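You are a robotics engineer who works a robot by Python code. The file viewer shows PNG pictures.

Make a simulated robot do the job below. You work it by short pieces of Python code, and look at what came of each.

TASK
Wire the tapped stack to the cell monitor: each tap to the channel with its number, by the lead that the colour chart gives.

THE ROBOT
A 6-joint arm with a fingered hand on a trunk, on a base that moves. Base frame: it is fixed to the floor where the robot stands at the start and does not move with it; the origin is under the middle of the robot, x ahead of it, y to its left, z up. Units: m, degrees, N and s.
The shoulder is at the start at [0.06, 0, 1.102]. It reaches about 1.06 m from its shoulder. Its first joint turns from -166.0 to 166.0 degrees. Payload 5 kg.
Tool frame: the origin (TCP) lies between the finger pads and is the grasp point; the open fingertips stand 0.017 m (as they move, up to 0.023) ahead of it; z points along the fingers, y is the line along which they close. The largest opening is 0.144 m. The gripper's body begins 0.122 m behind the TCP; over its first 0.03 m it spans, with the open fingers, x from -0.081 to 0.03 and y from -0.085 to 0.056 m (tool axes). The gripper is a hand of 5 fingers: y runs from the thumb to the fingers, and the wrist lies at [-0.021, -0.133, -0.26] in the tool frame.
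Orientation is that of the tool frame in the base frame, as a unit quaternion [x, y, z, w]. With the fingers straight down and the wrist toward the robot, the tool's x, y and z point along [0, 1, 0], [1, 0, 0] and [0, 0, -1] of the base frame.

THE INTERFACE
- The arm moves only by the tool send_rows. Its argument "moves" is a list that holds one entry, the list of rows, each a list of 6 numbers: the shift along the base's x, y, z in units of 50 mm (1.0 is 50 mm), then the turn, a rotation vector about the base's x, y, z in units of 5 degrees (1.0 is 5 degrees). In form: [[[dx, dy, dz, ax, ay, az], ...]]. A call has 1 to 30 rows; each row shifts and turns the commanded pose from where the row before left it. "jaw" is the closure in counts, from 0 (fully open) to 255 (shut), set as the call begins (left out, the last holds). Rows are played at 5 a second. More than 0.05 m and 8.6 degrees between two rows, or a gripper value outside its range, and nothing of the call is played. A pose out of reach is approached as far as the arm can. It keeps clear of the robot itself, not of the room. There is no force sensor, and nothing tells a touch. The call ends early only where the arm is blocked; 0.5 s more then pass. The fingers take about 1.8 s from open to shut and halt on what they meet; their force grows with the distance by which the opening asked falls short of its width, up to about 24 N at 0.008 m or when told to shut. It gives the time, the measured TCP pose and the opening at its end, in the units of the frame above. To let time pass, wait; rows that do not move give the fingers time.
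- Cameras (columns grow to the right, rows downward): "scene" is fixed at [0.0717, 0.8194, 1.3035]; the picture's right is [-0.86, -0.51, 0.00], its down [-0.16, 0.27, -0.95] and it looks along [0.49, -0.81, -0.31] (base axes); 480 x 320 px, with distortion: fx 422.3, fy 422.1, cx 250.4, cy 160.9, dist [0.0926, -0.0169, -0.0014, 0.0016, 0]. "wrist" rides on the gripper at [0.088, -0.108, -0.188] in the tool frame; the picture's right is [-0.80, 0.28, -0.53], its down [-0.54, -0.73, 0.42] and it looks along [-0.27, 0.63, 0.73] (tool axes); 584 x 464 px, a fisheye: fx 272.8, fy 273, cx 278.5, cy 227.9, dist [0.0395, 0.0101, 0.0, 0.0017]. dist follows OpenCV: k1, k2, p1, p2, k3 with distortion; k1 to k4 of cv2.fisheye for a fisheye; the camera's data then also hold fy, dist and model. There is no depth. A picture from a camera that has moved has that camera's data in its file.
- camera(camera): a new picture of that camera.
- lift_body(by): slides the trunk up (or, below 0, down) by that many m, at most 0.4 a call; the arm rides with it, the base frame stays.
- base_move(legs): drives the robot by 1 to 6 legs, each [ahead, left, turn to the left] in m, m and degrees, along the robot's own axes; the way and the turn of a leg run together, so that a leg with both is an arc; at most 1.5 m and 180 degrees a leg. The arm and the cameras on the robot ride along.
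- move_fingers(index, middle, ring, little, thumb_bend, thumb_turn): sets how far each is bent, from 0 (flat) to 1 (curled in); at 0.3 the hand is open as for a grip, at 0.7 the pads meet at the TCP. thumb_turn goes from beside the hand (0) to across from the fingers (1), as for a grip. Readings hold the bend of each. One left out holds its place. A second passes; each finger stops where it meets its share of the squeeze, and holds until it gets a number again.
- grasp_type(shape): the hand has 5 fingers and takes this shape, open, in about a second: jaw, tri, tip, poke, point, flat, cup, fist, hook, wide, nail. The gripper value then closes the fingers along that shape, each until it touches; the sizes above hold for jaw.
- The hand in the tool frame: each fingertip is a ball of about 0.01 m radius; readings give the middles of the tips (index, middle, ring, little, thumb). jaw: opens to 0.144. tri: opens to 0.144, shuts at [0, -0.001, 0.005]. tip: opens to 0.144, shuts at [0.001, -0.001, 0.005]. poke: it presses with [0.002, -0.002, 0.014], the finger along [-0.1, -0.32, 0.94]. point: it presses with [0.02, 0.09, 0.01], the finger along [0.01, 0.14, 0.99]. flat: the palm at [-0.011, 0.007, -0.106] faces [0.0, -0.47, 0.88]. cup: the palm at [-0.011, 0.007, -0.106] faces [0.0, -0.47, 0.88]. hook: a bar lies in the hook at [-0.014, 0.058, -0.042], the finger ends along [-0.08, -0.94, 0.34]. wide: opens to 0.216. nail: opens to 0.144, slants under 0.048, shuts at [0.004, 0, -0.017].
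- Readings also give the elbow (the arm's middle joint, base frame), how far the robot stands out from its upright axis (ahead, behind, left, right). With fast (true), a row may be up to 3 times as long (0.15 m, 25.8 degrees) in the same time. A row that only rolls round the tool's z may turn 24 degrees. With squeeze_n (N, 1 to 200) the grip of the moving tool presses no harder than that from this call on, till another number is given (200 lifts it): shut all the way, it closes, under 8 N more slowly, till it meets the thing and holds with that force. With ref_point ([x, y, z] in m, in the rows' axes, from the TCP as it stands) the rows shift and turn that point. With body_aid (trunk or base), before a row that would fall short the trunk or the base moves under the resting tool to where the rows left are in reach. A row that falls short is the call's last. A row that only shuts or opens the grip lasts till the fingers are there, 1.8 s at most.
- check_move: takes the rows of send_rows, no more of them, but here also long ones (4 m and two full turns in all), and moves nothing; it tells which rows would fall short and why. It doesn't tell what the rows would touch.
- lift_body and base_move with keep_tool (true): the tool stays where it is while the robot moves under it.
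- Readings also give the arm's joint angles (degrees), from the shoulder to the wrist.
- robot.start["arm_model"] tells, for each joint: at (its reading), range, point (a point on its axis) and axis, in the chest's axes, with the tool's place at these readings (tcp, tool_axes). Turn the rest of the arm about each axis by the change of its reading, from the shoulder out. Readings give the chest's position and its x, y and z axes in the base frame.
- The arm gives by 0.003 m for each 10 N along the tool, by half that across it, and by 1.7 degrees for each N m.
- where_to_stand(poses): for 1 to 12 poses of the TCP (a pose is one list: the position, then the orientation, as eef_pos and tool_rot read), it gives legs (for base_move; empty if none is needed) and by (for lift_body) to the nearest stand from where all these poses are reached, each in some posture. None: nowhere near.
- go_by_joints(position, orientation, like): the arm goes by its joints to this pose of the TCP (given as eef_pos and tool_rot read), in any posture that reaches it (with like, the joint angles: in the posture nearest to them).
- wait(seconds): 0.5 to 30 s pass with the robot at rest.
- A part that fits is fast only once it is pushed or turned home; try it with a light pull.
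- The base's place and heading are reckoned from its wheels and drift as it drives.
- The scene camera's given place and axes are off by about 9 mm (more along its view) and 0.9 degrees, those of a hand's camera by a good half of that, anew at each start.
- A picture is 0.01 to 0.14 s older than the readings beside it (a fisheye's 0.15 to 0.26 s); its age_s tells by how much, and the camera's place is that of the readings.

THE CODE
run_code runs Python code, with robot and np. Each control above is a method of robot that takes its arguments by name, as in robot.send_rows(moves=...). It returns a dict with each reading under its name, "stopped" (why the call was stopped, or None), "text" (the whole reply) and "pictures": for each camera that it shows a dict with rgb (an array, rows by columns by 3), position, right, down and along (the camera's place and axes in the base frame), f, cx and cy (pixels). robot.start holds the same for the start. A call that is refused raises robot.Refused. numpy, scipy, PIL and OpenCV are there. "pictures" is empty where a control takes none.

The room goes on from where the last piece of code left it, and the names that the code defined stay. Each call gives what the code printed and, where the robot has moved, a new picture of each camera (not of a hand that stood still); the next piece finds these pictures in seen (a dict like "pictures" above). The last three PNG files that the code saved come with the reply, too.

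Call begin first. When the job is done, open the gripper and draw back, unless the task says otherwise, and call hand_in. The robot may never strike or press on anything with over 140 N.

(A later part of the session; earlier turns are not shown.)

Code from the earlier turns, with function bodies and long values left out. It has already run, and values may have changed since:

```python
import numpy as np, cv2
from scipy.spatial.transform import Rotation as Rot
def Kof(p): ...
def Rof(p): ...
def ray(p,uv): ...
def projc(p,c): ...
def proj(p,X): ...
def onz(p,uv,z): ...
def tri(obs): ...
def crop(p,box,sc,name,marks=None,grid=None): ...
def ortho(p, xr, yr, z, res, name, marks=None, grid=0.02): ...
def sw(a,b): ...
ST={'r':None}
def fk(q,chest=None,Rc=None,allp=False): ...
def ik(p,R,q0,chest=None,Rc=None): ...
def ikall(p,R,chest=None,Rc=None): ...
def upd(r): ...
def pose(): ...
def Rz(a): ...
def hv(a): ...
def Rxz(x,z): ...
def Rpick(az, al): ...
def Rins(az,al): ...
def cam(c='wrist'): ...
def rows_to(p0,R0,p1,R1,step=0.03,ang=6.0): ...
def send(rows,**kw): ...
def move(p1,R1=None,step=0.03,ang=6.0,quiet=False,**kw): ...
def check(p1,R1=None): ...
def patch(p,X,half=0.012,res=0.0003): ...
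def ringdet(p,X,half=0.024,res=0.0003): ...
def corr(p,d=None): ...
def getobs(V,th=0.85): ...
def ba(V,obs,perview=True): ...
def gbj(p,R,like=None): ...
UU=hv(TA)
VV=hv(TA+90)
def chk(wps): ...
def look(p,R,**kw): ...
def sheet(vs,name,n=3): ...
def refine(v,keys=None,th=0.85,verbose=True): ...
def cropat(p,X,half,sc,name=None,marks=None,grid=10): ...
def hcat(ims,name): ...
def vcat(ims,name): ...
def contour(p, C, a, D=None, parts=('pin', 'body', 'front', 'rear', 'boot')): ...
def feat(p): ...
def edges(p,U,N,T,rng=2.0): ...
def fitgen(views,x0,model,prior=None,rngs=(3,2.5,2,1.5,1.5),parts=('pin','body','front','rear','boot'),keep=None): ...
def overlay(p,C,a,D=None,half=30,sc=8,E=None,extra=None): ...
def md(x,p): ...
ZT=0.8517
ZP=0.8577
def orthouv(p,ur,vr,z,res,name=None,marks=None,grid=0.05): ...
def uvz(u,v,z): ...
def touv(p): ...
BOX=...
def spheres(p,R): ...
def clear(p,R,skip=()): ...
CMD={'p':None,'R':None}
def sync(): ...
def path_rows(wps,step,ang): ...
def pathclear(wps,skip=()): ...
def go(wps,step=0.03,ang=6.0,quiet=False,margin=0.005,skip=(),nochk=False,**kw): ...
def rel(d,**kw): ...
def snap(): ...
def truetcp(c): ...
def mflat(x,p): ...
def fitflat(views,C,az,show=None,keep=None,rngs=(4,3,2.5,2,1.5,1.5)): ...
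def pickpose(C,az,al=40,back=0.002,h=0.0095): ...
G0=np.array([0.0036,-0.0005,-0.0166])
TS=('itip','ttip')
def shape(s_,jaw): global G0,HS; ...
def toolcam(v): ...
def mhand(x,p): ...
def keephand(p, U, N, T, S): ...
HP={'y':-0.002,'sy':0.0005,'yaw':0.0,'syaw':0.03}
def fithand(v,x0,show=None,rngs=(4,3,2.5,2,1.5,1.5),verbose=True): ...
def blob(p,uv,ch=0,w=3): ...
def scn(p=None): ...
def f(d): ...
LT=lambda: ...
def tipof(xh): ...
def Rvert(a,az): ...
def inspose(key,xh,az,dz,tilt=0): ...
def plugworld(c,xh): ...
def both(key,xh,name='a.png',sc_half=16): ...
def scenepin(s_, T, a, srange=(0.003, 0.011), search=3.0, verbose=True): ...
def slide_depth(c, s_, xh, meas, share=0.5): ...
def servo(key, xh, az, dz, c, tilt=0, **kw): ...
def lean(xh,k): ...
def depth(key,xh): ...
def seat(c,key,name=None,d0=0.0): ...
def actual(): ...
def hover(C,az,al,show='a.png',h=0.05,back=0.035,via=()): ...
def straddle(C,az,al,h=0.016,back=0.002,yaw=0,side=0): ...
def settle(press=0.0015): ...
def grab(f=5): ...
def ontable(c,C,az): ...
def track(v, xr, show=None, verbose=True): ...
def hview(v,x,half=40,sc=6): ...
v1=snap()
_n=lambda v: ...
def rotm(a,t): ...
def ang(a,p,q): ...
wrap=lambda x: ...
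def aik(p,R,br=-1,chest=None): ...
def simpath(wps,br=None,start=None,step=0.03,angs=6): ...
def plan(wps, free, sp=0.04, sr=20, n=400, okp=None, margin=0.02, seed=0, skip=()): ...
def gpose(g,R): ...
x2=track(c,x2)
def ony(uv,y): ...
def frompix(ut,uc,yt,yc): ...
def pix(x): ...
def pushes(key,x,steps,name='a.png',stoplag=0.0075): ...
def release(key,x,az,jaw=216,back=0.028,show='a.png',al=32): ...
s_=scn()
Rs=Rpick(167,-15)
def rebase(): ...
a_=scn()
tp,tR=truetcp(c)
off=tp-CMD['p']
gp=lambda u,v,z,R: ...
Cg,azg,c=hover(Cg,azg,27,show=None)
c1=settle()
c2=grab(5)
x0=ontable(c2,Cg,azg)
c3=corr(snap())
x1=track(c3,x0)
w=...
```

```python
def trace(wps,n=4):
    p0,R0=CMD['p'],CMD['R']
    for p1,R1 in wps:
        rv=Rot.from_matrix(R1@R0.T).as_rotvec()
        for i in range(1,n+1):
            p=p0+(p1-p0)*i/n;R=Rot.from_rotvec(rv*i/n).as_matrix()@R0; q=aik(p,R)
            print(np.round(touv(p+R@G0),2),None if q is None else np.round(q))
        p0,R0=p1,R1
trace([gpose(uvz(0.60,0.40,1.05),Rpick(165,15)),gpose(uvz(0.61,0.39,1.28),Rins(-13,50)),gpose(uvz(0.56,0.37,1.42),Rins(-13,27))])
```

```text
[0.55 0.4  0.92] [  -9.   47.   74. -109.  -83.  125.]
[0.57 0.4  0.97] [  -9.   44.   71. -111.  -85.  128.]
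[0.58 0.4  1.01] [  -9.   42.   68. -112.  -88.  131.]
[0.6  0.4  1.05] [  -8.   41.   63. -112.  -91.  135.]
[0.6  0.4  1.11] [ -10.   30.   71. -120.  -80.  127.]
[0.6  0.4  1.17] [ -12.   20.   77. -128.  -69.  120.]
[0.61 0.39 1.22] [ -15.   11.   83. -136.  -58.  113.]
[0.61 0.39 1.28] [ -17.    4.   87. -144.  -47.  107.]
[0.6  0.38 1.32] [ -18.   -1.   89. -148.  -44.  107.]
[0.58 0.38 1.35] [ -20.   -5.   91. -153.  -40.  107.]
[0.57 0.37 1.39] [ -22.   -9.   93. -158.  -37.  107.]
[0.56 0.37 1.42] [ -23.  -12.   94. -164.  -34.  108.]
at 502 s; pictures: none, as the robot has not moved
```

```python
w=plan([gpose(uvz(0.60,0.40,1.05),Rpick(170,15)),gpose(uvz(0.61,0.39,1.28),Rins(10,50)),gpose(uvz(0.56,0.35,1.42),Rins(15,27)),gpose(uvz(0.53,0.0,1.44),Rins(-15,27)),gpose(uvz(0.51,-0.34,1.36),Rins(-45,27))],[1,2,3],sp=0.005,sr=10,skip=TS,margin=0.01)
go(w[:3],step=0.025,ang=5,skip=TS); a_=scn(); v1=cam()
go(w[3:],step=0.025,ang=5); upd(robot.wait(seconds=1)); c=corr(cam()); print(ST['r']['gripper_width'])
x2=track(c,x1); hcat([hview(v1,x1),hview(c,x2)],'a1.png')
s_=scn(); hcat([crop(a_,(0,0,240,260),3,None),crop(s_,(220,0,460,260),3,None,marks=proj(s_,np.array([uvz(0.55,-0.37,ZT),uvz(0.55,-0.37,ZT+0.1)])))],'s1.png')
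```

```text
plan cost 151 [[0.6, 0.4, 1.05], [0.61, 0.39, 1.28], [0.56, 0.35, 1.42], [0.53, 0.0, 1.44], [0.51, -0.34, 1.36]]
t 508.2 uvz [0.5752 0.3592 1.4161] err [1.1 0.8 0.4] deg 0.2 q [  -4.4   -6.2   88.2 -102.9  -67.7   60.6] w 0.0003 clr (0.0415, 'table', 'tip_j')
t 515.9 uvz [ 0.5243 -0.3471  1.3561] err [0.3 1.  0.4] deg 0.6 q [ 73.2  -6.   96.4 -88.6 -83.   49.1] w 0.0003 clr (0.2208, 'wall', 'wrist')
0.0003
hand fit C [  2.6  -4.1 -13.4] alpha 27.6 yaw -3.4 tip [30.  -5.9  0.9] res 0.05
at 517 s; pictures: scene, wrist, a1.png, s1.png
```

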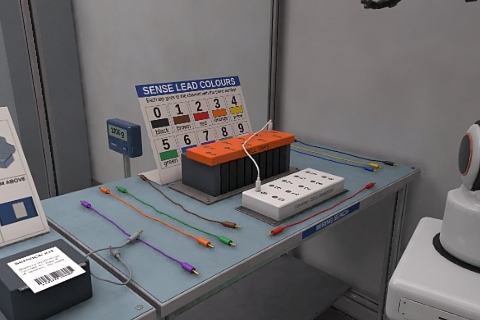

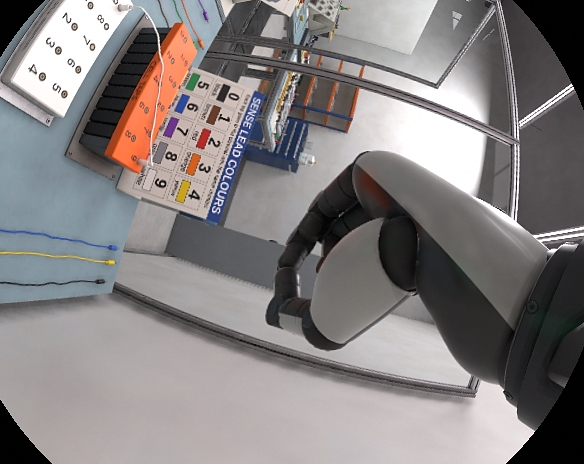

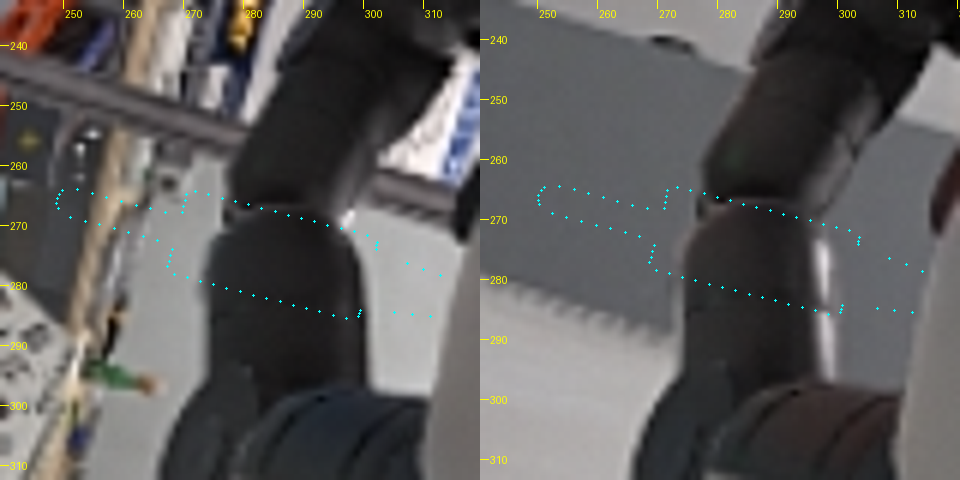

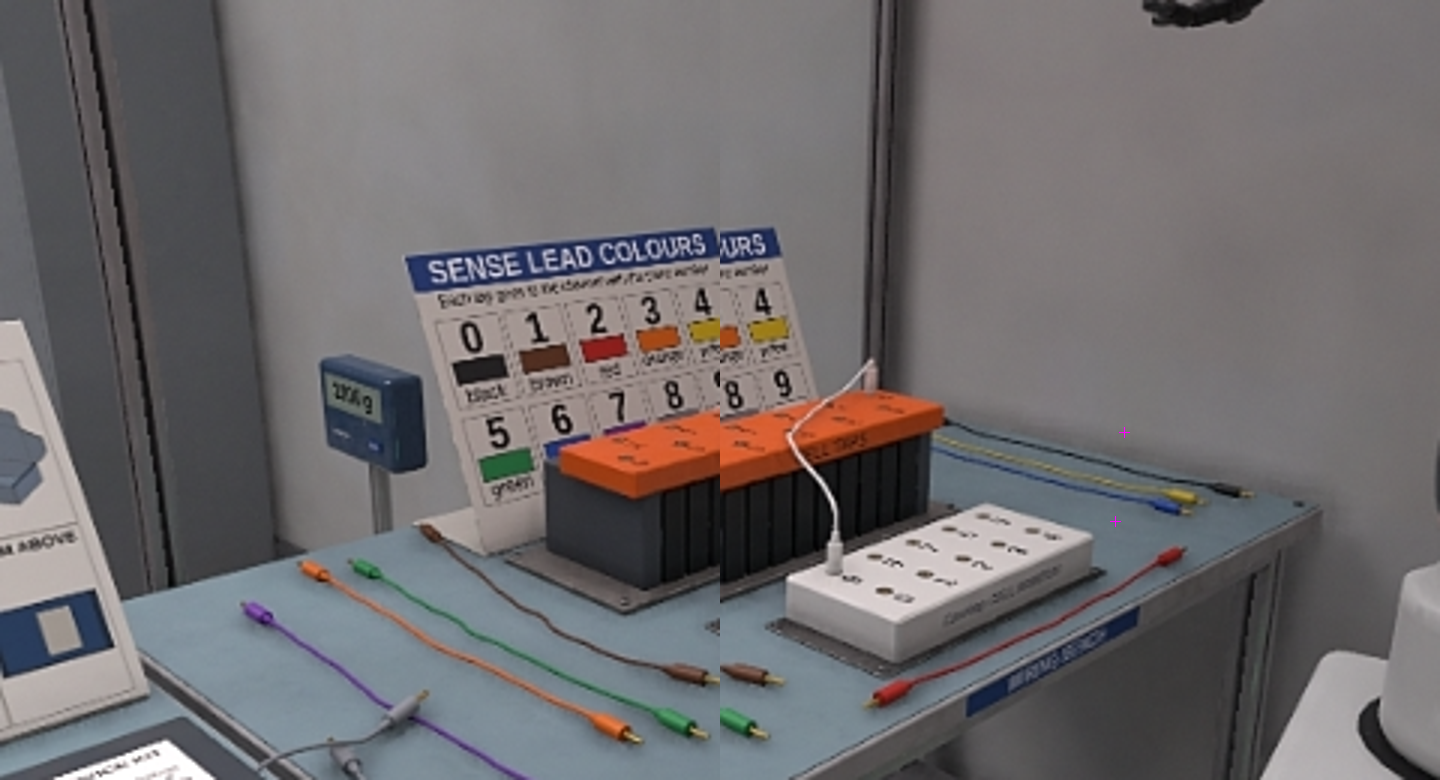

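```python
send([[0]*6],jaw=215)
w=plan([gpose(uvz(0.52,0.0,1.2),Rins(0,40)),gpose(uvz(0.55,0.38,1.04),Rpick(185,5))],[0],sp=0.02)
go(w,step=0.04,ang=8); c=refine(snap())
go([gpose(uvz(0.68,0.46,1.08),Rpick(170,-10))],step=0.04); c2=refine(snap())
hcat([orthouv(c_,(0.42,0.9),(0.25,0.7),ZP,0.0006) for c_ in(c,c2)],'t1.png'); crop(scn(),(0,200,200,320),7,'s1.png')
```

```text
plan cost 89 [[0.52, 0.0, 1.2], [0.55, 0.38, 1.04]]
t 523.7 uvz [0.5517 0.38   1.0245] err [-0.4 -1.1  1.4] deg 0.3 q [ -10.4   33.2   75.4 -114.6  -90.3  112.7] w 0.0227 clr (0.1378, 'chartL', 'lmcp')
no sockets
t 526.0 uvz [0.6873 0.4597 1.0662] err [ 0.6 -1.3  1.9] deg 0.4 q [ -13.8   43.6   52.2 -125.6  -74.7  121.8] w 0.0227 clr (0.0115, 'chartL', 'lpip')
no sockets
at 527 s; pictures: scene, wrist, t1.png, s1.png
```

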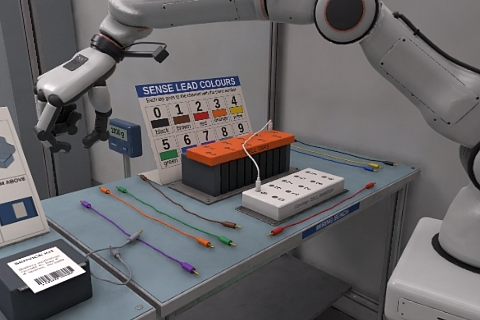

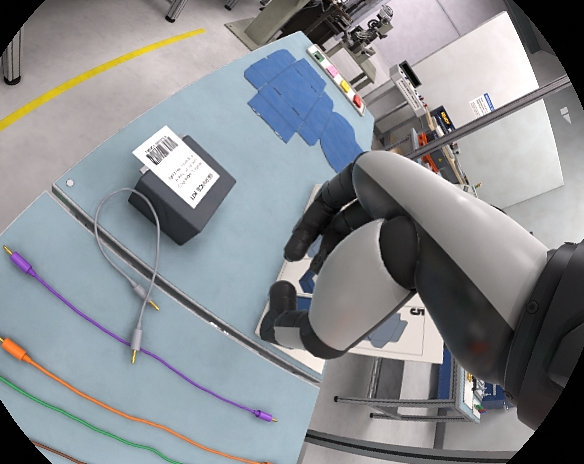

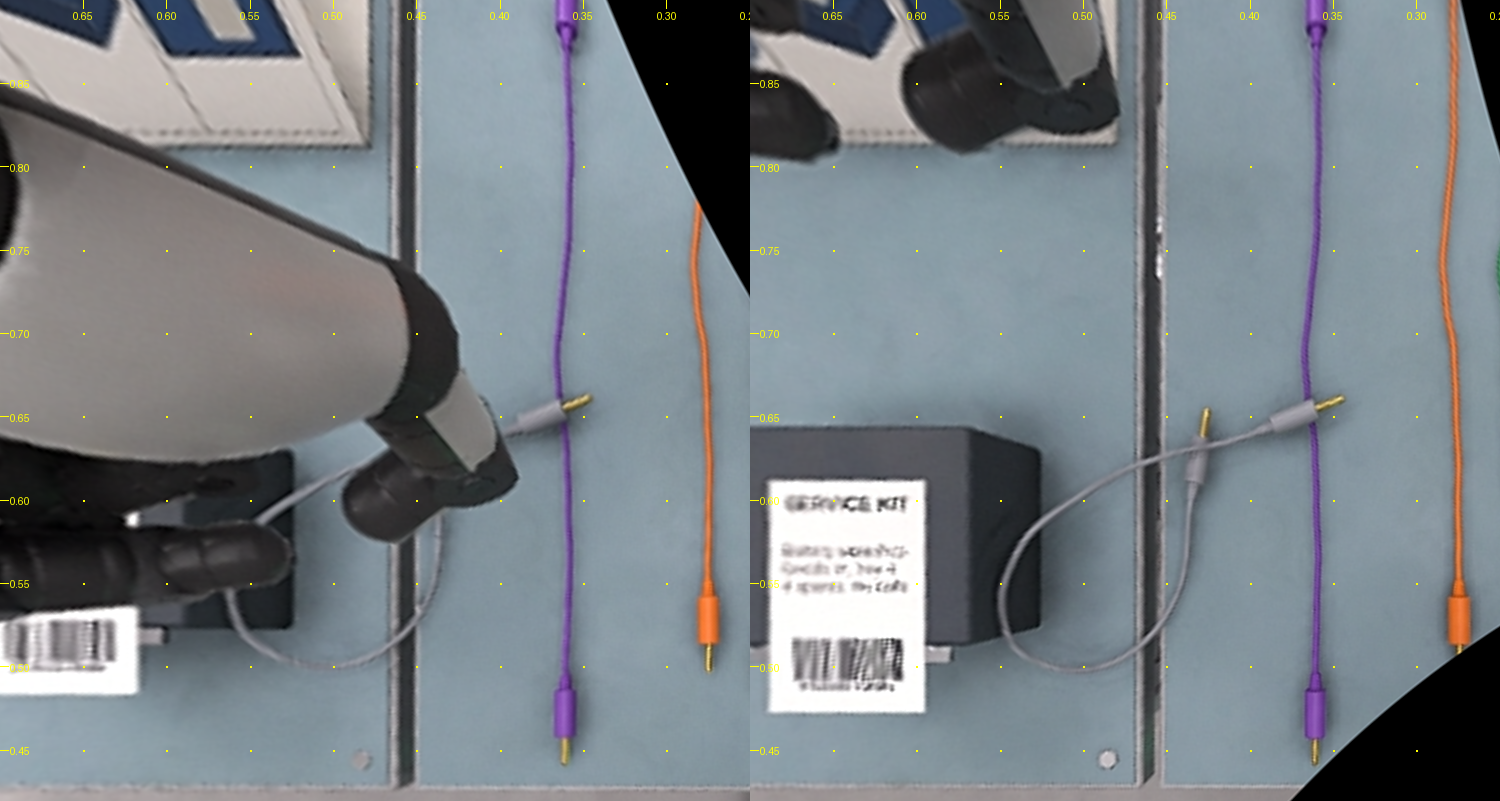

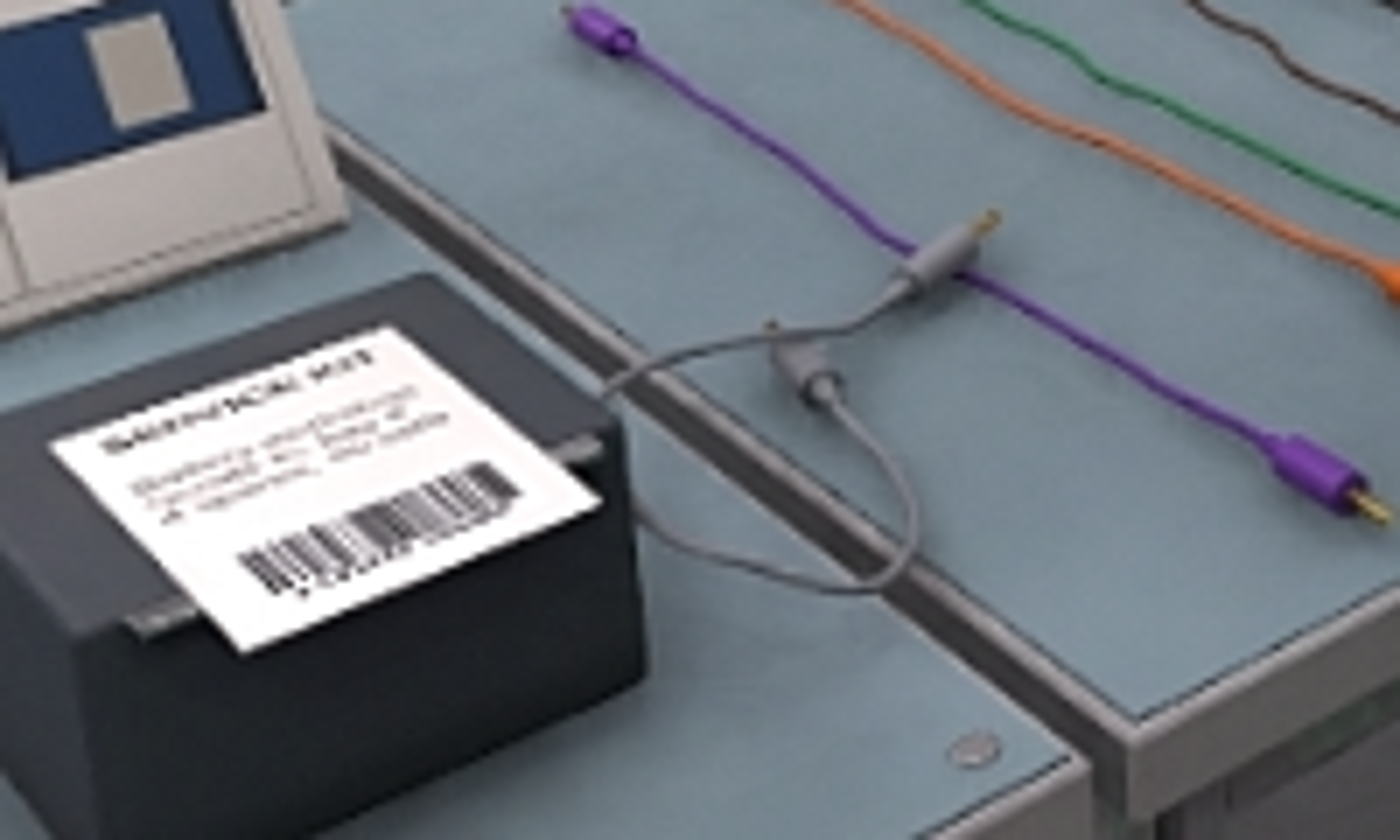

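```python
BOX['kit']=([0.52,0.52,0.8],[0.645,0.70,0.94]); BOX['chartL']=([0.805,0.47,0.8],[1.05,1.0,1.15])
def m5(x,p):
    a=hv(np.degrees(x[3]))*np.cos(x[4]); a[2]=np.sin(x[4]); return x[:3],a,None
C=uvz(0.651,0.375,ZP+0.003)
x,m,E=fitgen([c,c2],np.r_[C,np.radians(-84),0.15],m5,prior=lambda x:np.array([(x[2]-ZP-0.003)/0.001,(x[4]-0.13)/0.05]),rngs=(4,3,2,1.5))
print(touv(x[:3]),np.degrees(x[3:]),m); hcat([overlay(p_,*m5(x,0),half=30,sc=7) for p_ in(c,c2)],'a1.png')
CA=x[:3].copy(); azA=np.degrees(x[3])
for al in(-10,0,10):
    p,R=pickpose(CA,azA+180,al); print(al,aik(p,R),clear(p,R,TS)[:3])
```

```text
[0.6493 0.3734 0.8588] [-81.5044   4.1213] 0.21076931992841821
-10 [ -21.9093   35.8644   98.2289  128.4458  -22.0226 -113.7935] [(0.0055, 'table', 'idip'), (0.0981, 'kit', 'imcp'), (0.1081, 'chartL', 'ipip')]
0 [ -17.5999   34.8913  100.0463  149.3374  -11.3822 -136.6875] [(0.0059, 'table', 'idip'), (0.1093, 'chartL', 'ipip'), (0.1115, 'kit', 'imcp')]
10 [ -13.2643   35.1107  101.1354 -135.9047   -8.8573  150.5041] [(0.006, 'table', 'idip'), (0.1108, 'chartL', 'ipip'), (0.1253, 'kit', 'imcp')]
at 527 s; pictures: a1.png
```

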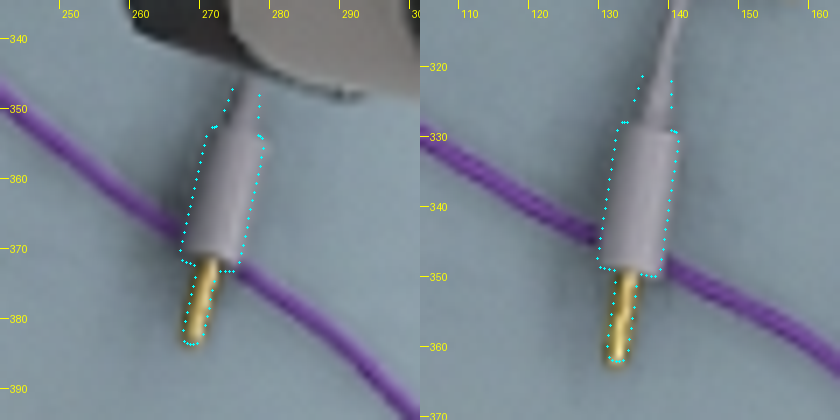

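```python
CA[2]=ZP
p,R=pickpose(CA+hv(azA+180)*0.004,83,-4,back=0)
w=plan([gpose(uvz(0.62,0.36,1.08),Rpick(140,25)),gpose(uvz(0.64,0.34,1.08),Rpick(75,40)),gpose(uvz(0.65,0.37,1.0),Rpick(55,10)),(p+[0,0,0.05],R)],[0,1,2],sp=0.02)
go(w,step=0.04,ang=7); rebase(); snap()
c1,g=straddle(CA+hv(azA+180)*0.004,83,-4,h=0.017,back=0,side=0.002)
c1=settle(); c2=grab(8)
rel([0,0,0.02],step=0.008,skip=TS,margin=-0.01)
L=[c1,c2,corr(snap())]; print(ST['r']['gripper_width'])
send([[0]*6],jaw=255,squeeze_n=24)
for i in range(3):
    upd(robot.wait(seconds=3)); L.append(cam()); print(ST['r']['gripper_width'],L[-1]['tips'][0],L[-1]['tips'][4])
hcat([crop(c_,(250,240,325,315),4,None,grid=10) for c_ in L],'a1.png')
```

```text
plan cost 391 [[0.62, 0.36, 1.07], [0.62, 0.34, 1.07], [0.65, 0.35, 1.0], [0.65, 0.38, 0.91]]
t 534.2 uvz [0.6489 0.373  0.8941] err [ 0.1  0.5 -0.8] deg 0.2 q [ -23.5   32.4   95.6  141.3  -33.4 -104.6] w 0.0227 clr (0.0484, 'table', 'itip')
straddle: G-plug along,side,height mm [-0.4  1.9 16.1]
G height 16.1 -> 10.0
closed 0.0094 [0.0047, 0.0128, -0.0166] [0.0031, -0.0159, -0.018]
t 543.2 uvz [0.6495 0.3737 0.8645] err [-1.3  0.7  0.3] deg 0.3 q [-23.4  35.3  95.9 135.8 -30.9 -99.8] w 0.0092 clr (0.0251, 'table', 'idip')
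0.0092
0.0071 [0.005, 0.0115, -0.0164] [0.0037, -0.0147, -0.0197]
0.0071 [0.005, 0.0115, -0.0164] [0.0037, -0.0147, -0.0197]
0.0071 [0.005, 0.0115, -0.0164] [0.0037, -0.0147, -0.0197]
at 554 s; pictures: scene, wrist, a1.png
```

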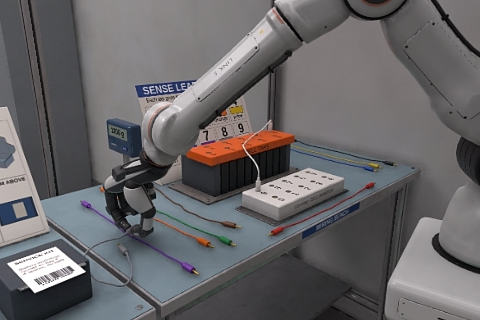

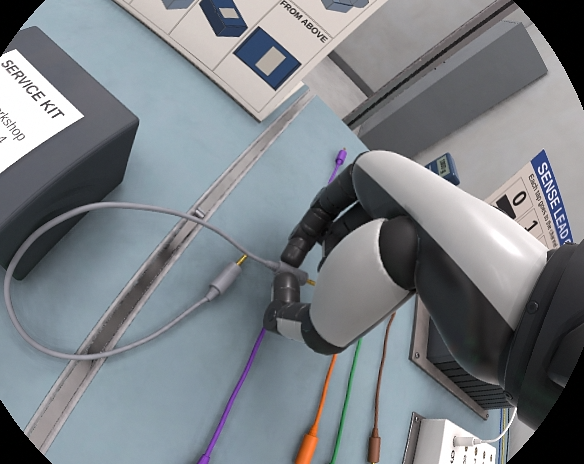

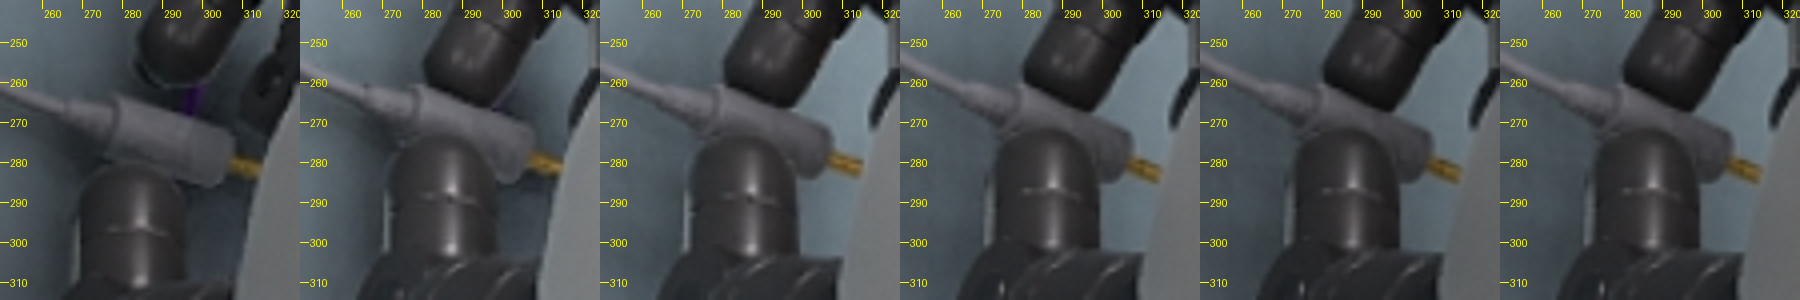

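```python
r=upd(robot.lift_body(by=0.07,keep_tool=True)); print(r['chest position'],r['eef_pos'],r['stopped'],r['gripper_width']); snap(); rebase()
W=[gpose(uvz(0.66,0.39,1.05),Rpick(45,15)),gpose(uvz(0.68,0.39,1.25),Rins(-80,45)),gpose(uvz(0.74,0.40,1.35),Rins(-55,25)),gpose(uvz(0.83,0.405,1.325),Rins(-50,15))]
w=plan(W,[0,1,2],sp=0.005,sr=12,skip=TS,margin=0.01)
go(w[:2],step=0.02,ang=5,skip=TS); print(ST['r']['gripper_width']); a_=scn()
go(w[2:],step=0.015,ang=4); upd(robot.wait(seconds=1.5)); print(ST['r']['gripper_width'])
s_=scn(); hcat([crop(a_,(0,0,240,300),3,None),crop(s_,(0,0,240,300),3,None,marks=proj(s_,np.array([uvz(0.83,0.405,ZT),uvz(0.83,0.405,ZT+0.03)])))],'s1.png')
```

```text
[0.0022, 0.001, 1.1689] [0.7182, 0.2159, 0.864] None 0.0042
plan cost 134 [[0.66, 0.39, 1.05], [0.68, 0.39, 1.25], [0.74, 0.4, 1.35], [0.83, 0.41, 1.32]]
t 562.5 uvz [0.6856 0.3764 1.2424] err [-0.7 -0.5  1.6] deg 0.2 q [ -33.5   32.9   62.7  147.8  -80.1 -134.8] w 0.0038 clr (0.0437, 'table', 'tip_j')
0.0038
t 567.5 uvz [0.8433 0.3945 1.3244] err [-0.7 -0.6  0.2] deg 0.1 q [ -26.4   37.6   59.5  111.9  -44.6 -162.9] w 0.0037 clr (0.1419, 'chartL', 'idip')
0.0037
at 570 s; pictures: scene, wrist, s1.png
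```

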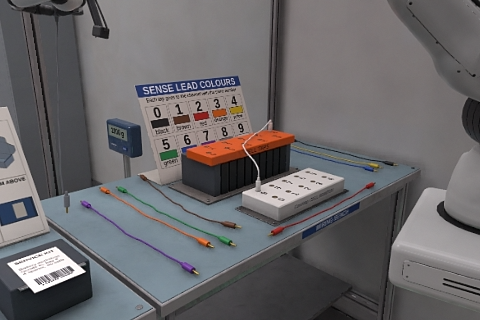

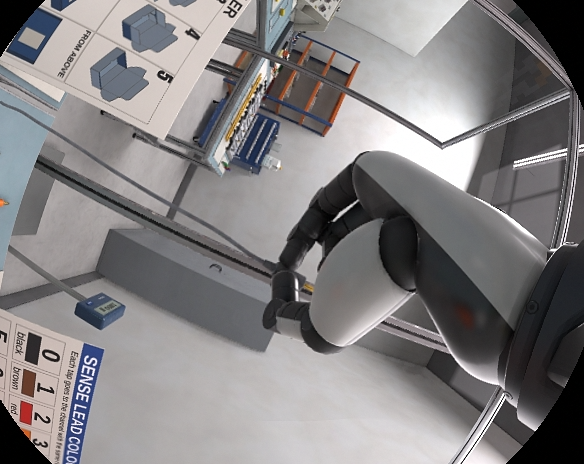

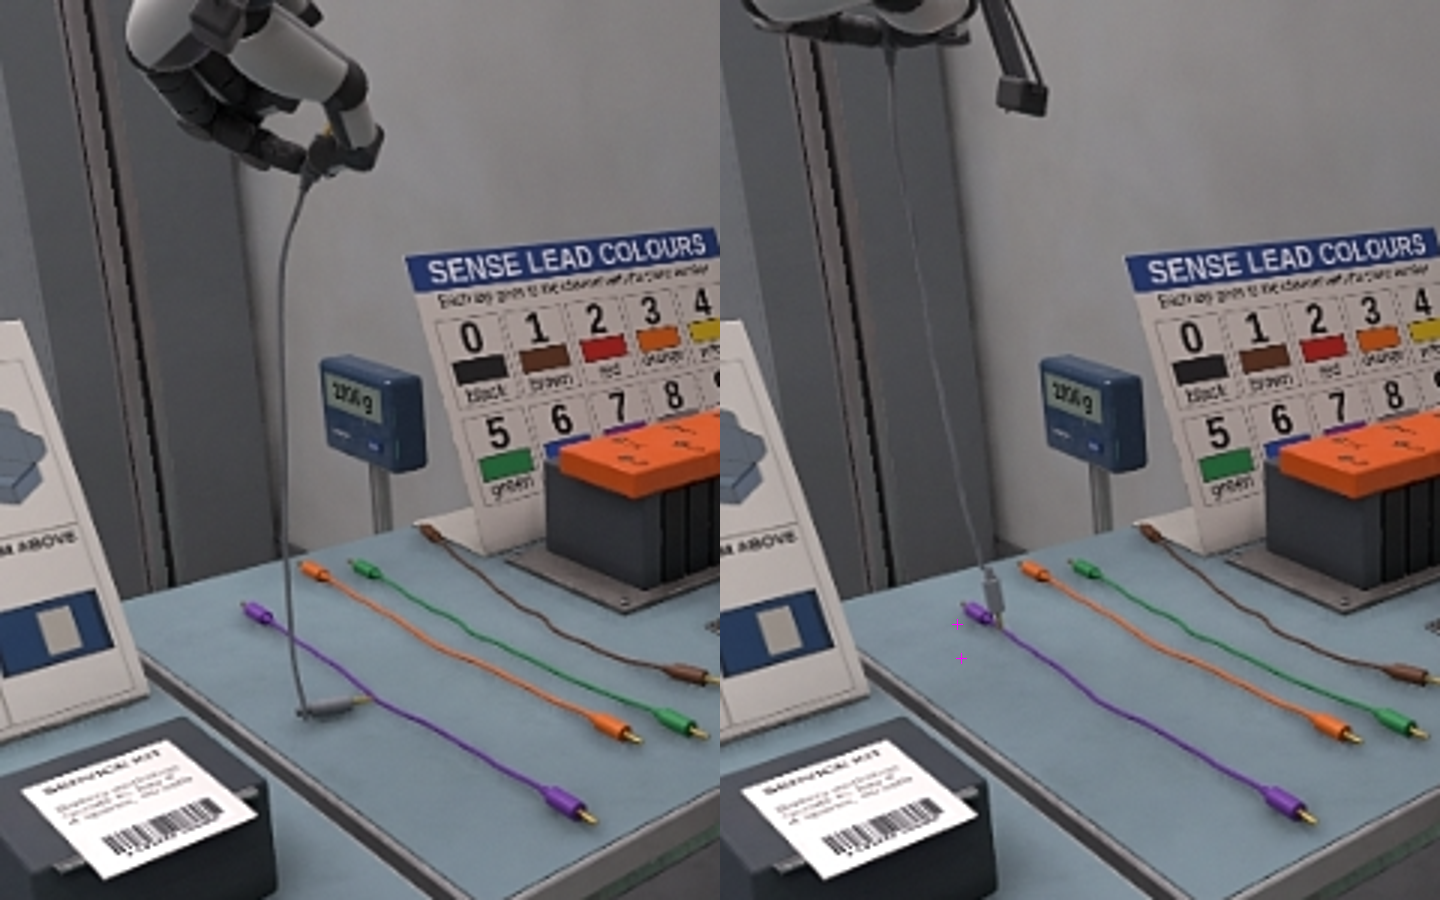

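```python
W=[gpose(uvz(0.83,0.41,1.30),Rins(-50,15)),gpose(uvz(0.76,0.41,1.22),Rins(-70,15)),gpose(uvz(0.62,0.41,1.07),Rpick(10,50)),gpose(uvz(0.49,0.405,0.93),Rpick(5,15)),gpose(uvz(0.47,0.405,0.872),Rpick(3,6))]
upd(robot.wait(seconds=4))
w=plan(W,[1,2],sp=0.003,sr=15,skip=TS,margin=0.006)
go(w,step=0.015,ang=4,skip=TS); c=corr(snap()); print(ST['r']['gripper_width'])
```

```text
Traceback (most recent call last):
  File "code78", line 4, in <module>
    w=plan(W,[1,2],sp=0.003,sr=15,skip=TS,margin=0.006)
RuntimeError: no plan (0 kinematically fine)
at 578 s; pictures: scene, wrist
```

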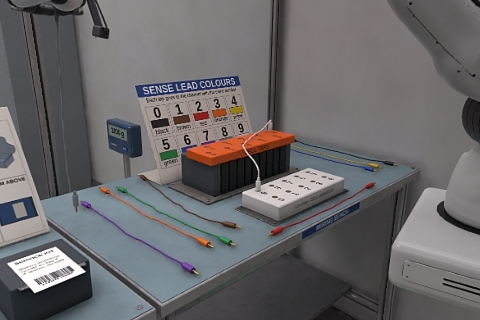

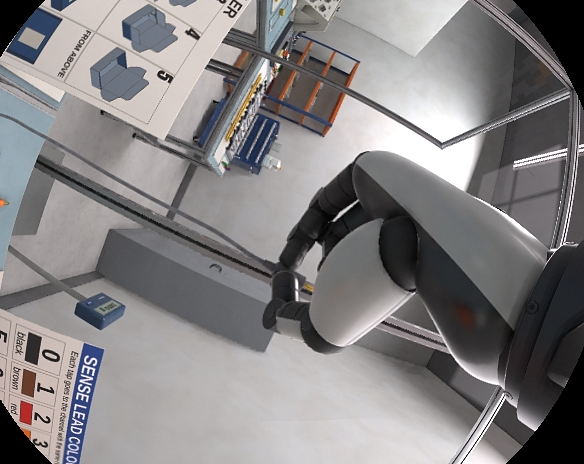

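```python
trace(W,2)
for az in(0,20,40,60):
    for al in(5,15,25): print(az,al,np.round(aik(*gpose(uvz(0.52,0.405,0.872),Rpick(az,al)))))
```

```text
[0.83 0.41 1.31] [ -27.   37.   61.  109.  -44. -160.]
[0.83 0.41 1.3 ] [ -27.   38.   62.  108.  -44. -158.]
[0.79 0.41 1.26] [ -31.   41.   62.  111.  -61. -146.]
[0.76 0.41 1.22] [ -35.   47.   59.  117.  -76. -137.]
[0.69 0.41 1.15] [-37.  39.  75. 129. -84. -57.]
[0.62 0.41 1.07] [-40.  30. 102. 125. -70.  26.]
[0.55 0.41 1.  ] [-43.  33. 100. 145. -74.  12.]
[0.49 0.41 0.93] [-45.  39.  95. 163. -80.   1.]
[0.48 0.41 0.9 ] [-44.  43.  92. 167. -81.  -2.]
[0.47 0.41 0.87] [-44.  47.  89. 171. -83.  -4.]
0 5 [-40.  52.  80. 174. -88.  -7.]
0 15 [-42.  49.  87. 163. -80.   3.]
0 25 [-45.  48.  93. 153. -75.  16.]
20 5 [-41.  46.  92. 158. -72. -21.]
20 15 [-42.  42. 100. 145. -63.  -8.]
20 25 [-44.  41. 107. 131. -58.   9.]
40 5 [-40.  40. 102. 140. -56. -32.]
40 15 [-40.  37. 110. 124. -47. -15.]
40 25 [-40.  36. 117. 103. -43.   8.]
60 5 [-37.  36. 111. 120. -40. -41.]
60 15 [-35.  33. 118.  96. -32. -17.]
60 25 [-33.  33. 123.  66. -31.  17.]
at 578 s; pictures: none, as the robot has not moved
```

```python
W=W[:3]+[gpose(uvz(0.53,0.402,0.93),Rpick(15,22)),gpose(uvz(0.525,0.40,0.868),Rpick(15,14))]
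w=plan(W,[1,2],sp=0.003,sr=15,skip=TS,margin=0.004)
go(w,step=0.015,ang=4,skip=TS,margin=0.003); c=corr(snap()); print(ST['r']['gripper_width'])
send([[0]*6]*2,jaw=214); upd(robot.wait(seconds=0.5))
rel([0,0,0.06],step=0.012,skip=TS,margin=0)
p,R=pickpose(uvz(0.525,0.40,ZP),170,26)
w=plan([gpose(uvz(0.58,0.36,1.03),Rpick(30,25)),gpose(uvz(0.6,0.35,1.06),Rpick(80,40)),gpose(uvz(0.58,0.38,1.02),Rpick(150,26)),(p+[0,0,0.06]-hv(167)*0.04,R)],[0,1,2],sp=0.02)
go(w,step=0.04,ang=7); c=refine(snap()); rebase()
orthouv(c,(0.42,0.9),(0.25,0.55),ZP,0.0006,'t1.png',grid=0.02)
```

```text
plan cost 215 [[0.83, 0.41, 1.3], [0.76, 0.41, 1.22], [0.62, 0.41, 1.07], [0.53, 0.4, 0.93], [0.53, 0.4, 0.87]]
t 595.7 uvz [0.5238 0.3986 0.8527] err [-2.1 -0.7  1.7] deg 0.1 q [-41.3  44.4  96.6 150.1 -66.9  -7.1] w 0.0034 clr (0.0128, 'table', 'idip')
0.0034
t 600.0 uvz [0.5242 0.3979 0.9144] err [-1.9 -1.5  3.4] deg 0.1 q [-41.2  37.6  97.4 154.3 -71.7 -10.5] w 0.0236 clr (0.0328, 'table', 'idip')
plan cost 314 [[0.57, 0.36, 1.03], [0.61, 0.34, 1.06], [0.57, 0.38, 1.02], [0.57, 0.4, 0.92]]
t 606.0 uvz [0.5643 0.3979 0.9066] err [ 0.7 -2.9  1.9] deg 0.4 q [  -8.6   59.4   62.4 -108.8  -89.2  125.1] w 0.0236 clr (0.0464, 'kit', 'ipip')
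no sockets
at 607 s; pictures: scene, wrist, t1.png
```

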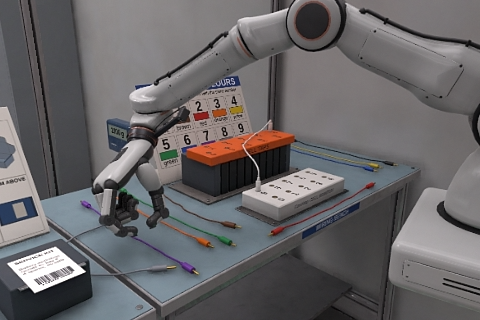

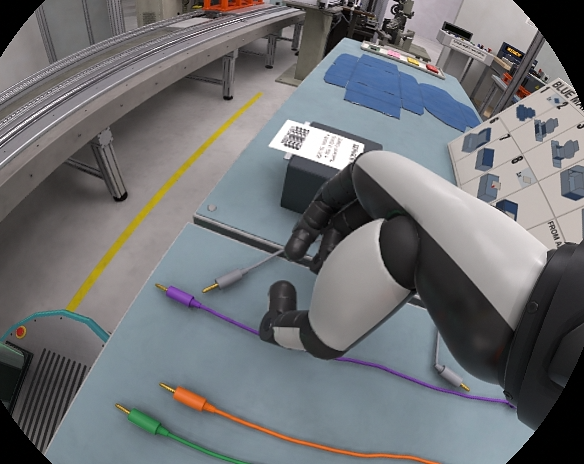

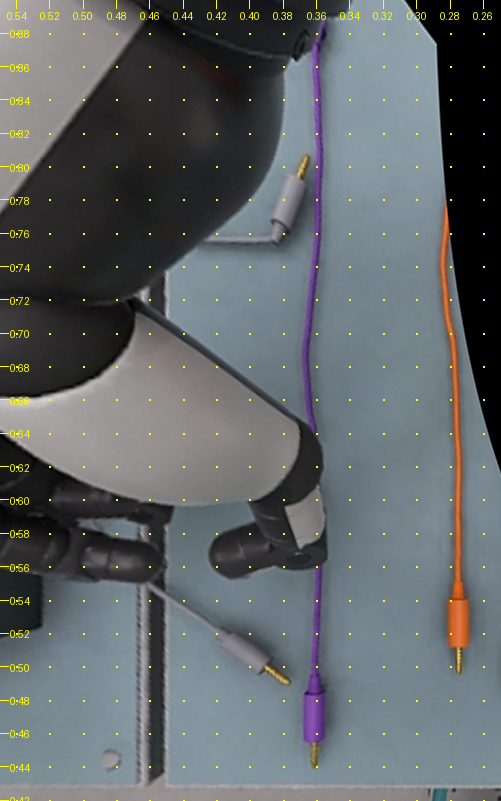

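```python
Cg,azg=fitflat([c],uvz(0.509,0.403,ZP),222,'a2.png')
for y_ in(-25,-20,-15,-10):
    p,R=pickpose(Cg,azg+y_,27); print(y_,aik(p,R),clear(p,R,TS)[:3])
p,R=pickpose(Cg,azg-17,27,h=0.012)
go([(p+[0,0,0.04],R)]); snap()
c1,g=straddle(Cg,azg,27,h=0.016,yaw=-17,side=0.002,back=0.002)
c1=settle(); c2=grab(5); x0=ontable(c2,Cg,azg-12)
hcat([hview(c1,x0),hview(c2,x0)],'a1.png')
```

```text
flat fit uv [0.5085 0.404  0.8577] az 223.3 med res 0.18
-25 [ -15.4517   71.1785   49.6864 -110.1853 -107.0071  119.6549] [(0.0043, 'table', 'rpip'), (0.0164, 'kit', 'lmcp'), (0.1017, 'chartL', 'wrist')]
-20 [ -16.4551   73.8566   44.5145 -109.3144 -112.7094  121.0907] [(0.0043, 'table', 'rpip'), (0.0105, 'kit', 'lmcp'), (0.0885, 'chartL', 'wrist')]
-15 [ -17.4994   76.7461   38.9638 -107.9336 -118.8202  122.8766] [(0.0043, 'table', 'rpip'), (0.0053, 'kit', 'lmcp'), (0.0772, 'chartL', 'wrist')]
-10 [ -18.5794   79.9961   32.7563 -105.7842 -125.6284  125.3193] [(0.0008, 'kit', 'lmcp'), (0.0043, 'table', 'rpip'), (0.0683, 'chartL', 'wrist')]
t 608.3 uvz [0.5055 0.4027 0.8865] err [-0.9  0.  -0.8] deg 0.5 q [ -17.2   71.1   43.6 -107.2 -119.1  124.6] w 0.0236 clr (0.0095, 'kit', 'lmcp')
Traceback (most recent call last):
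  File "code81", line 7, in <module>
    c1,g=straddle(Cg,azg,27,h=0.016,yaw=-17,side=0.002,back=0.002)
         ~~~~~~~~^^^^^^^^^^^^^^^^^^^^^^^^^^^^^^^^^^^^^^^^^^^^^^^^^
RuntimeError: clearance (0.0046, 'kit', 'lmcp')
at 609 s; pictures: scene, wrist, a2.png
```

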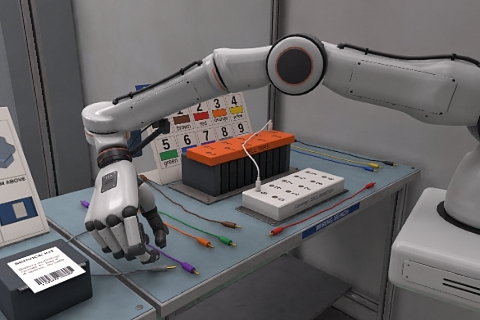

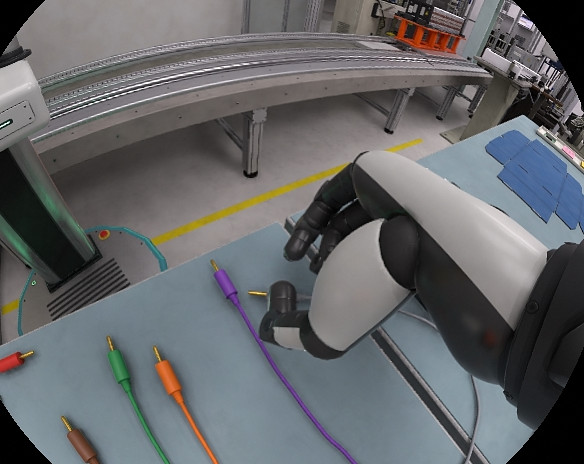

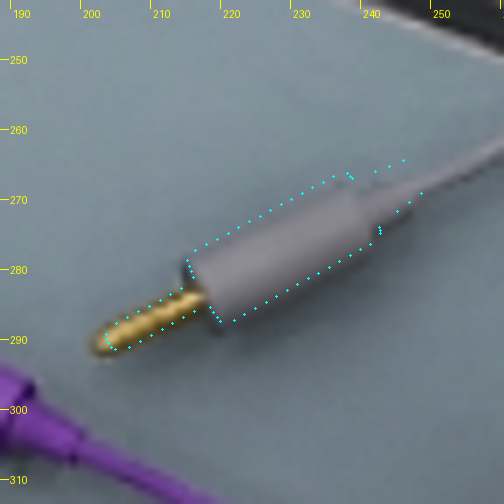

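```python
Cg=Cg+hv(azg)*0.0012
p,R=pickpose(Cg,azg-24,27,h=0.012); go([(p+[0,0,0.035],R)]); snap()
c1,g=straddle(Cg,azg,27,h=0.016,yaw=-24,side=0.002,back=0.002)
c1=settle(); c2=grab(5); x0=ontable(c2,Cg,azg-17)
hcat([hview(c1,x0),hview(c2,x0)],'a1.png')
```

```text
t 609.7 uvz [0.5044 0.4009 0.881 ] err [-1.5 -1.  -1.3] deg 0.3 q [ -15.6   67.9   50.6 -108.8 -110.8  122.3] w 0.0236 clr (0.0126, 'kit', 'lmcp')
straddle: G-plug along,side,height mm [-2.1  1.2 14.4]
G height 14.4 -> 9.9
closed 0.0074 [0.0055, 0.0104, -0.0161] [0.004, -0.018, -0.0183]
flat fit uv [0.5044 0.4037 0.8577] az 209.5 med res 0.11
on table: G h 9.2 C [  5.4   2.2 -12.1] alpha 26.8 yaw -9.9 tip [32.6 -3.1  1.7]
at 617 s; pictures: scene, wrist, a1.png
```

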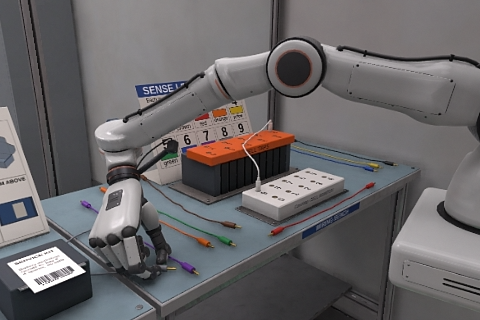

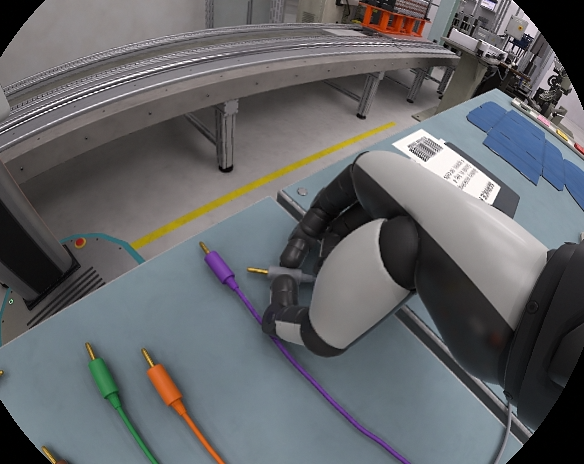

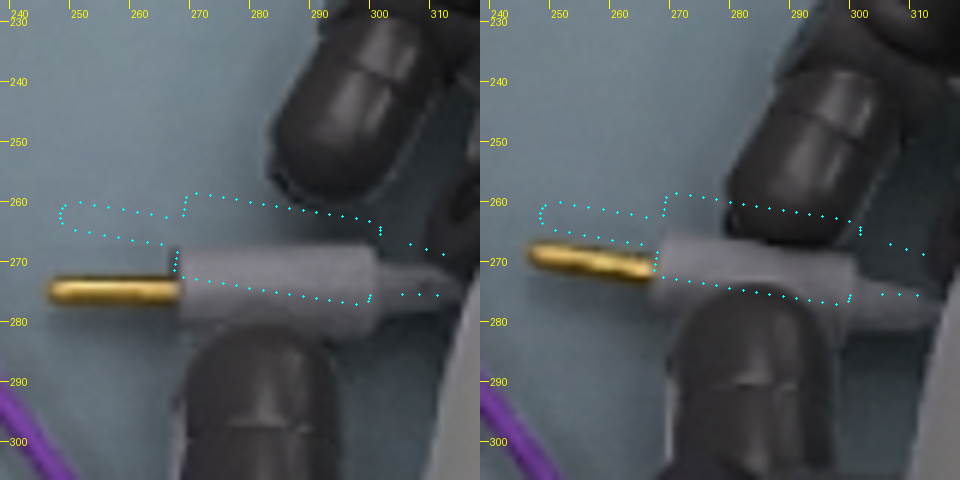

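```python
lib21=r'''
def pinpix(v,box=(240,252,275,285)):
    # pin's tip pixel and direction from its yellow colour
    l=feat(v); x0,y0,x1,y1=box; s=l[y0:y1,x0:x1]; b=s[:,:,2]-0.6*np.abs(s[:,:,1]); w=np.clip(b-max(10,0.45*b.max()),0,None)
    n,lab=cv2.connectedComponents((w>0).astype(np.uint8)); 
    if n<2: return None
    k=1+np.argmax([w[lab==i].sum() for i in range(1,n)]); w=w*(lab==k)
    yy,xx=np.mgrid[y0:y1,x0:x1]; P=np.c_[xx.ravel(),yy.ravel()]; W=w.ravel(); m=(P*W[:,None]).sum(0)/W.sum()
    Cv=((P-m).T*W)@(P-m)/W.sum(); e=np.linalg.eigh(Cv)[1][:,1]; e=e*np.sign(e[0]); t=((P-m)@e)[W>0]
    return m+e*(t.min()-0.3),e
def ymid(v): return (v['tips'][0][1]+v['tips'][4][1])/2
def inhand(v,yc=None,yaw=-4.5,x0=None,verbose=True):
    yc=ymid(v) if yc is None else yc; yt=yc+LT()*np.sin(np.radians(yaw))
    if x0 is None:
        ut,e=pinpix(v); T=ony(ut,yt);C=ony(ut+e*36.7,yc);a=_n(T-C); x0=np.r_[T-a*LT(),np.arctan2(a[2],a[0]),np.arcsin(a[1])]
    HP.update(y=yc,sy=0.00005,yaw=np.radians(yaw),syaw=0.002)
    x=fithand(v,x0,None,rngs=(2,1.5,1.5,1.2),verbose=verbose)
    if verbose: print('   px',np.round(pix(x),1).tolist(),'ymid %.1f'%(ymid(v)*1000),'w',ST['r']['gripper_width'])
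    return x
'''
open('lib21.py','w').write(lib21); exec(lib21)
send([[0]*6]*2,jaw=255,squeeze_n=24); va=snap()
rel([0,0,0.03],step=0.006,skip=TS,margin=-0.01); vb=snap()
rel(np.array([0,0,0.05])+UU*0.02-VV*0.02,step=0.008,skip=TS); vc=snap()
hcat([hview(v_,inhand(v_)) for v_ in(va,vb,vc)],'a1.png')
```

```text
t 619.7 uvz [0.5065 0.402  0.8748] err [-1.4 -1.8  0.2] deg 0.6 q [ -15.7   68.9   49.6 -109.1 -110.2  121.7] w 0.0042 clr (0.0145, 'kit', 'lmcp')
t 622.4 uvz [0.527  0.3834 0.9237] err [-0.6 -0.5 -0.9] deg 0.6 q [ -13.6   66.1   47.4 -105.9 -117.9  127.1] w 0.0042 clr (0.024, 'kit', 'lmcp')
hand fit C [  4.4  -3.  -11.5] alpha 25.3 yaw -4.5 tip [32.3 -5.4  1.7] res 0.18
   px [[247.9, 264.4], [283.5, 273.8]] ymid -2.9 w 0.0042
hand fit C [ 4.3 -2.8 -9.6] alpha 22.4 yaw -4.5 tip [32.8 -5.3  2.2] res 0.22
   px [[247.2, 264.2], [282.4, 274.4]] ymid -2.9 w 0.0042
hand fit C [  4.7  -2.9 -10.5] alpha 23.4 yaw -4.5 tip [33.1 -5.3  1.8] res 0.23
   px [[247.2, 263.9], [282.5, 273.9]] ymid -2.9 w 0.0042
at 623 s; pictures: scene, wrist, a1.png
```

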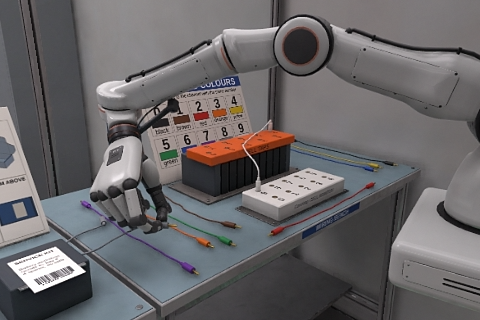

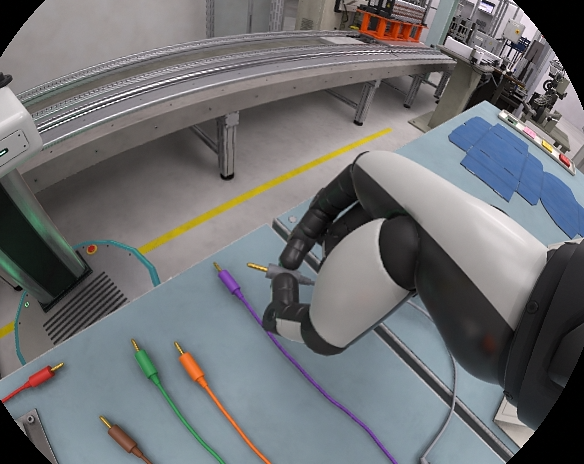

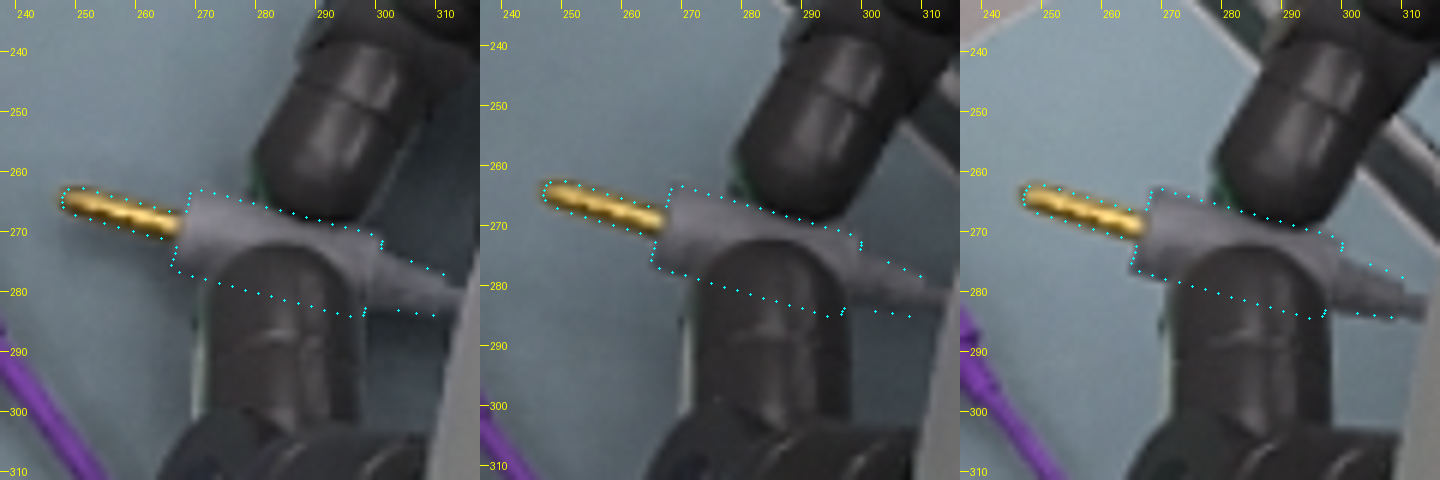

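```python
def held(name=None):
    w_=ST['r']['gripper_width']
    if w_<0.001: raise RuntimeError('plug lost? width %s'%w_)
W=[gpose(uvz(0.60,0.37,1.05),Rpick(180,12)),gpose(uvz(0.62,0.36,1.17),Rins(5,65)),gpose(uvz(0.60,0.35,1.27),Rins(10,35)),gpose(uvz(0.58,0.33,1.38),Rins(12,25))]
w=plan(W,[0,1,2],sp=0.005,sr=8,skip=TS,margin=0.01)
ims=[];sc=[]
for w_ in w:
    go([w_],step=0.012,ang=3.5,skip=TS); v=cam(); ims.append(hview(v,inhand(vc,verbose=False),sc=5)); sc.append(crop(scn(),(0,0,240,300),1.8,None))
    if ST['r']['gripper_width']<0.001: break
vcat([hcat(ims,None),hcat(sc,None)],'a1.png')
```

```text
plan cost 93 [[0.6, 0.37, 1.05], [0.62, 0.36, 1.17], [0.6, 0.35, 1.27], [0.58, 0.33, 1.38]]
t 625.5 uvz [0.5975 0.37   1.0341] err [-2.5  0.1  1.1] deg 0.3 q [  -7.5   47.1   61.9 -111.8  -96.2  120.4] w 0.0043 clr (0.0559, 'kit', 'lpip')
t 628.9 uvz [0.6279 0.3642 1.1561] err [-1.5  0.9 -0.4] deg 0.4 q [  -7.2   19.7   87.9 -117.   -65.5   80.5] w 0.0039 clr (0.1253, 'chartL', 'lmcp')
t 631.5 uvz [0.6127 0.3561 1.2641] err [-1.6 -0.2  0.7] deg 0.2 q [ -5.3   0.5 107.7 -97.2 -51.8  37.9] w 0.0039 clr (0.1944, 'chartL', 'lpip')
t 636.7 uvz [0.5923 0.3366 1.3749] err [-2.6 -0.3 -1.3] deg 0.3 q [ -2.1  -8.3 106.3 -93.9 -57.9  37.6] w 0.0039 clr (0.2741, 'chartL', 'idip')
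at 639 s; pictures: scene, wrist, a1.png
```

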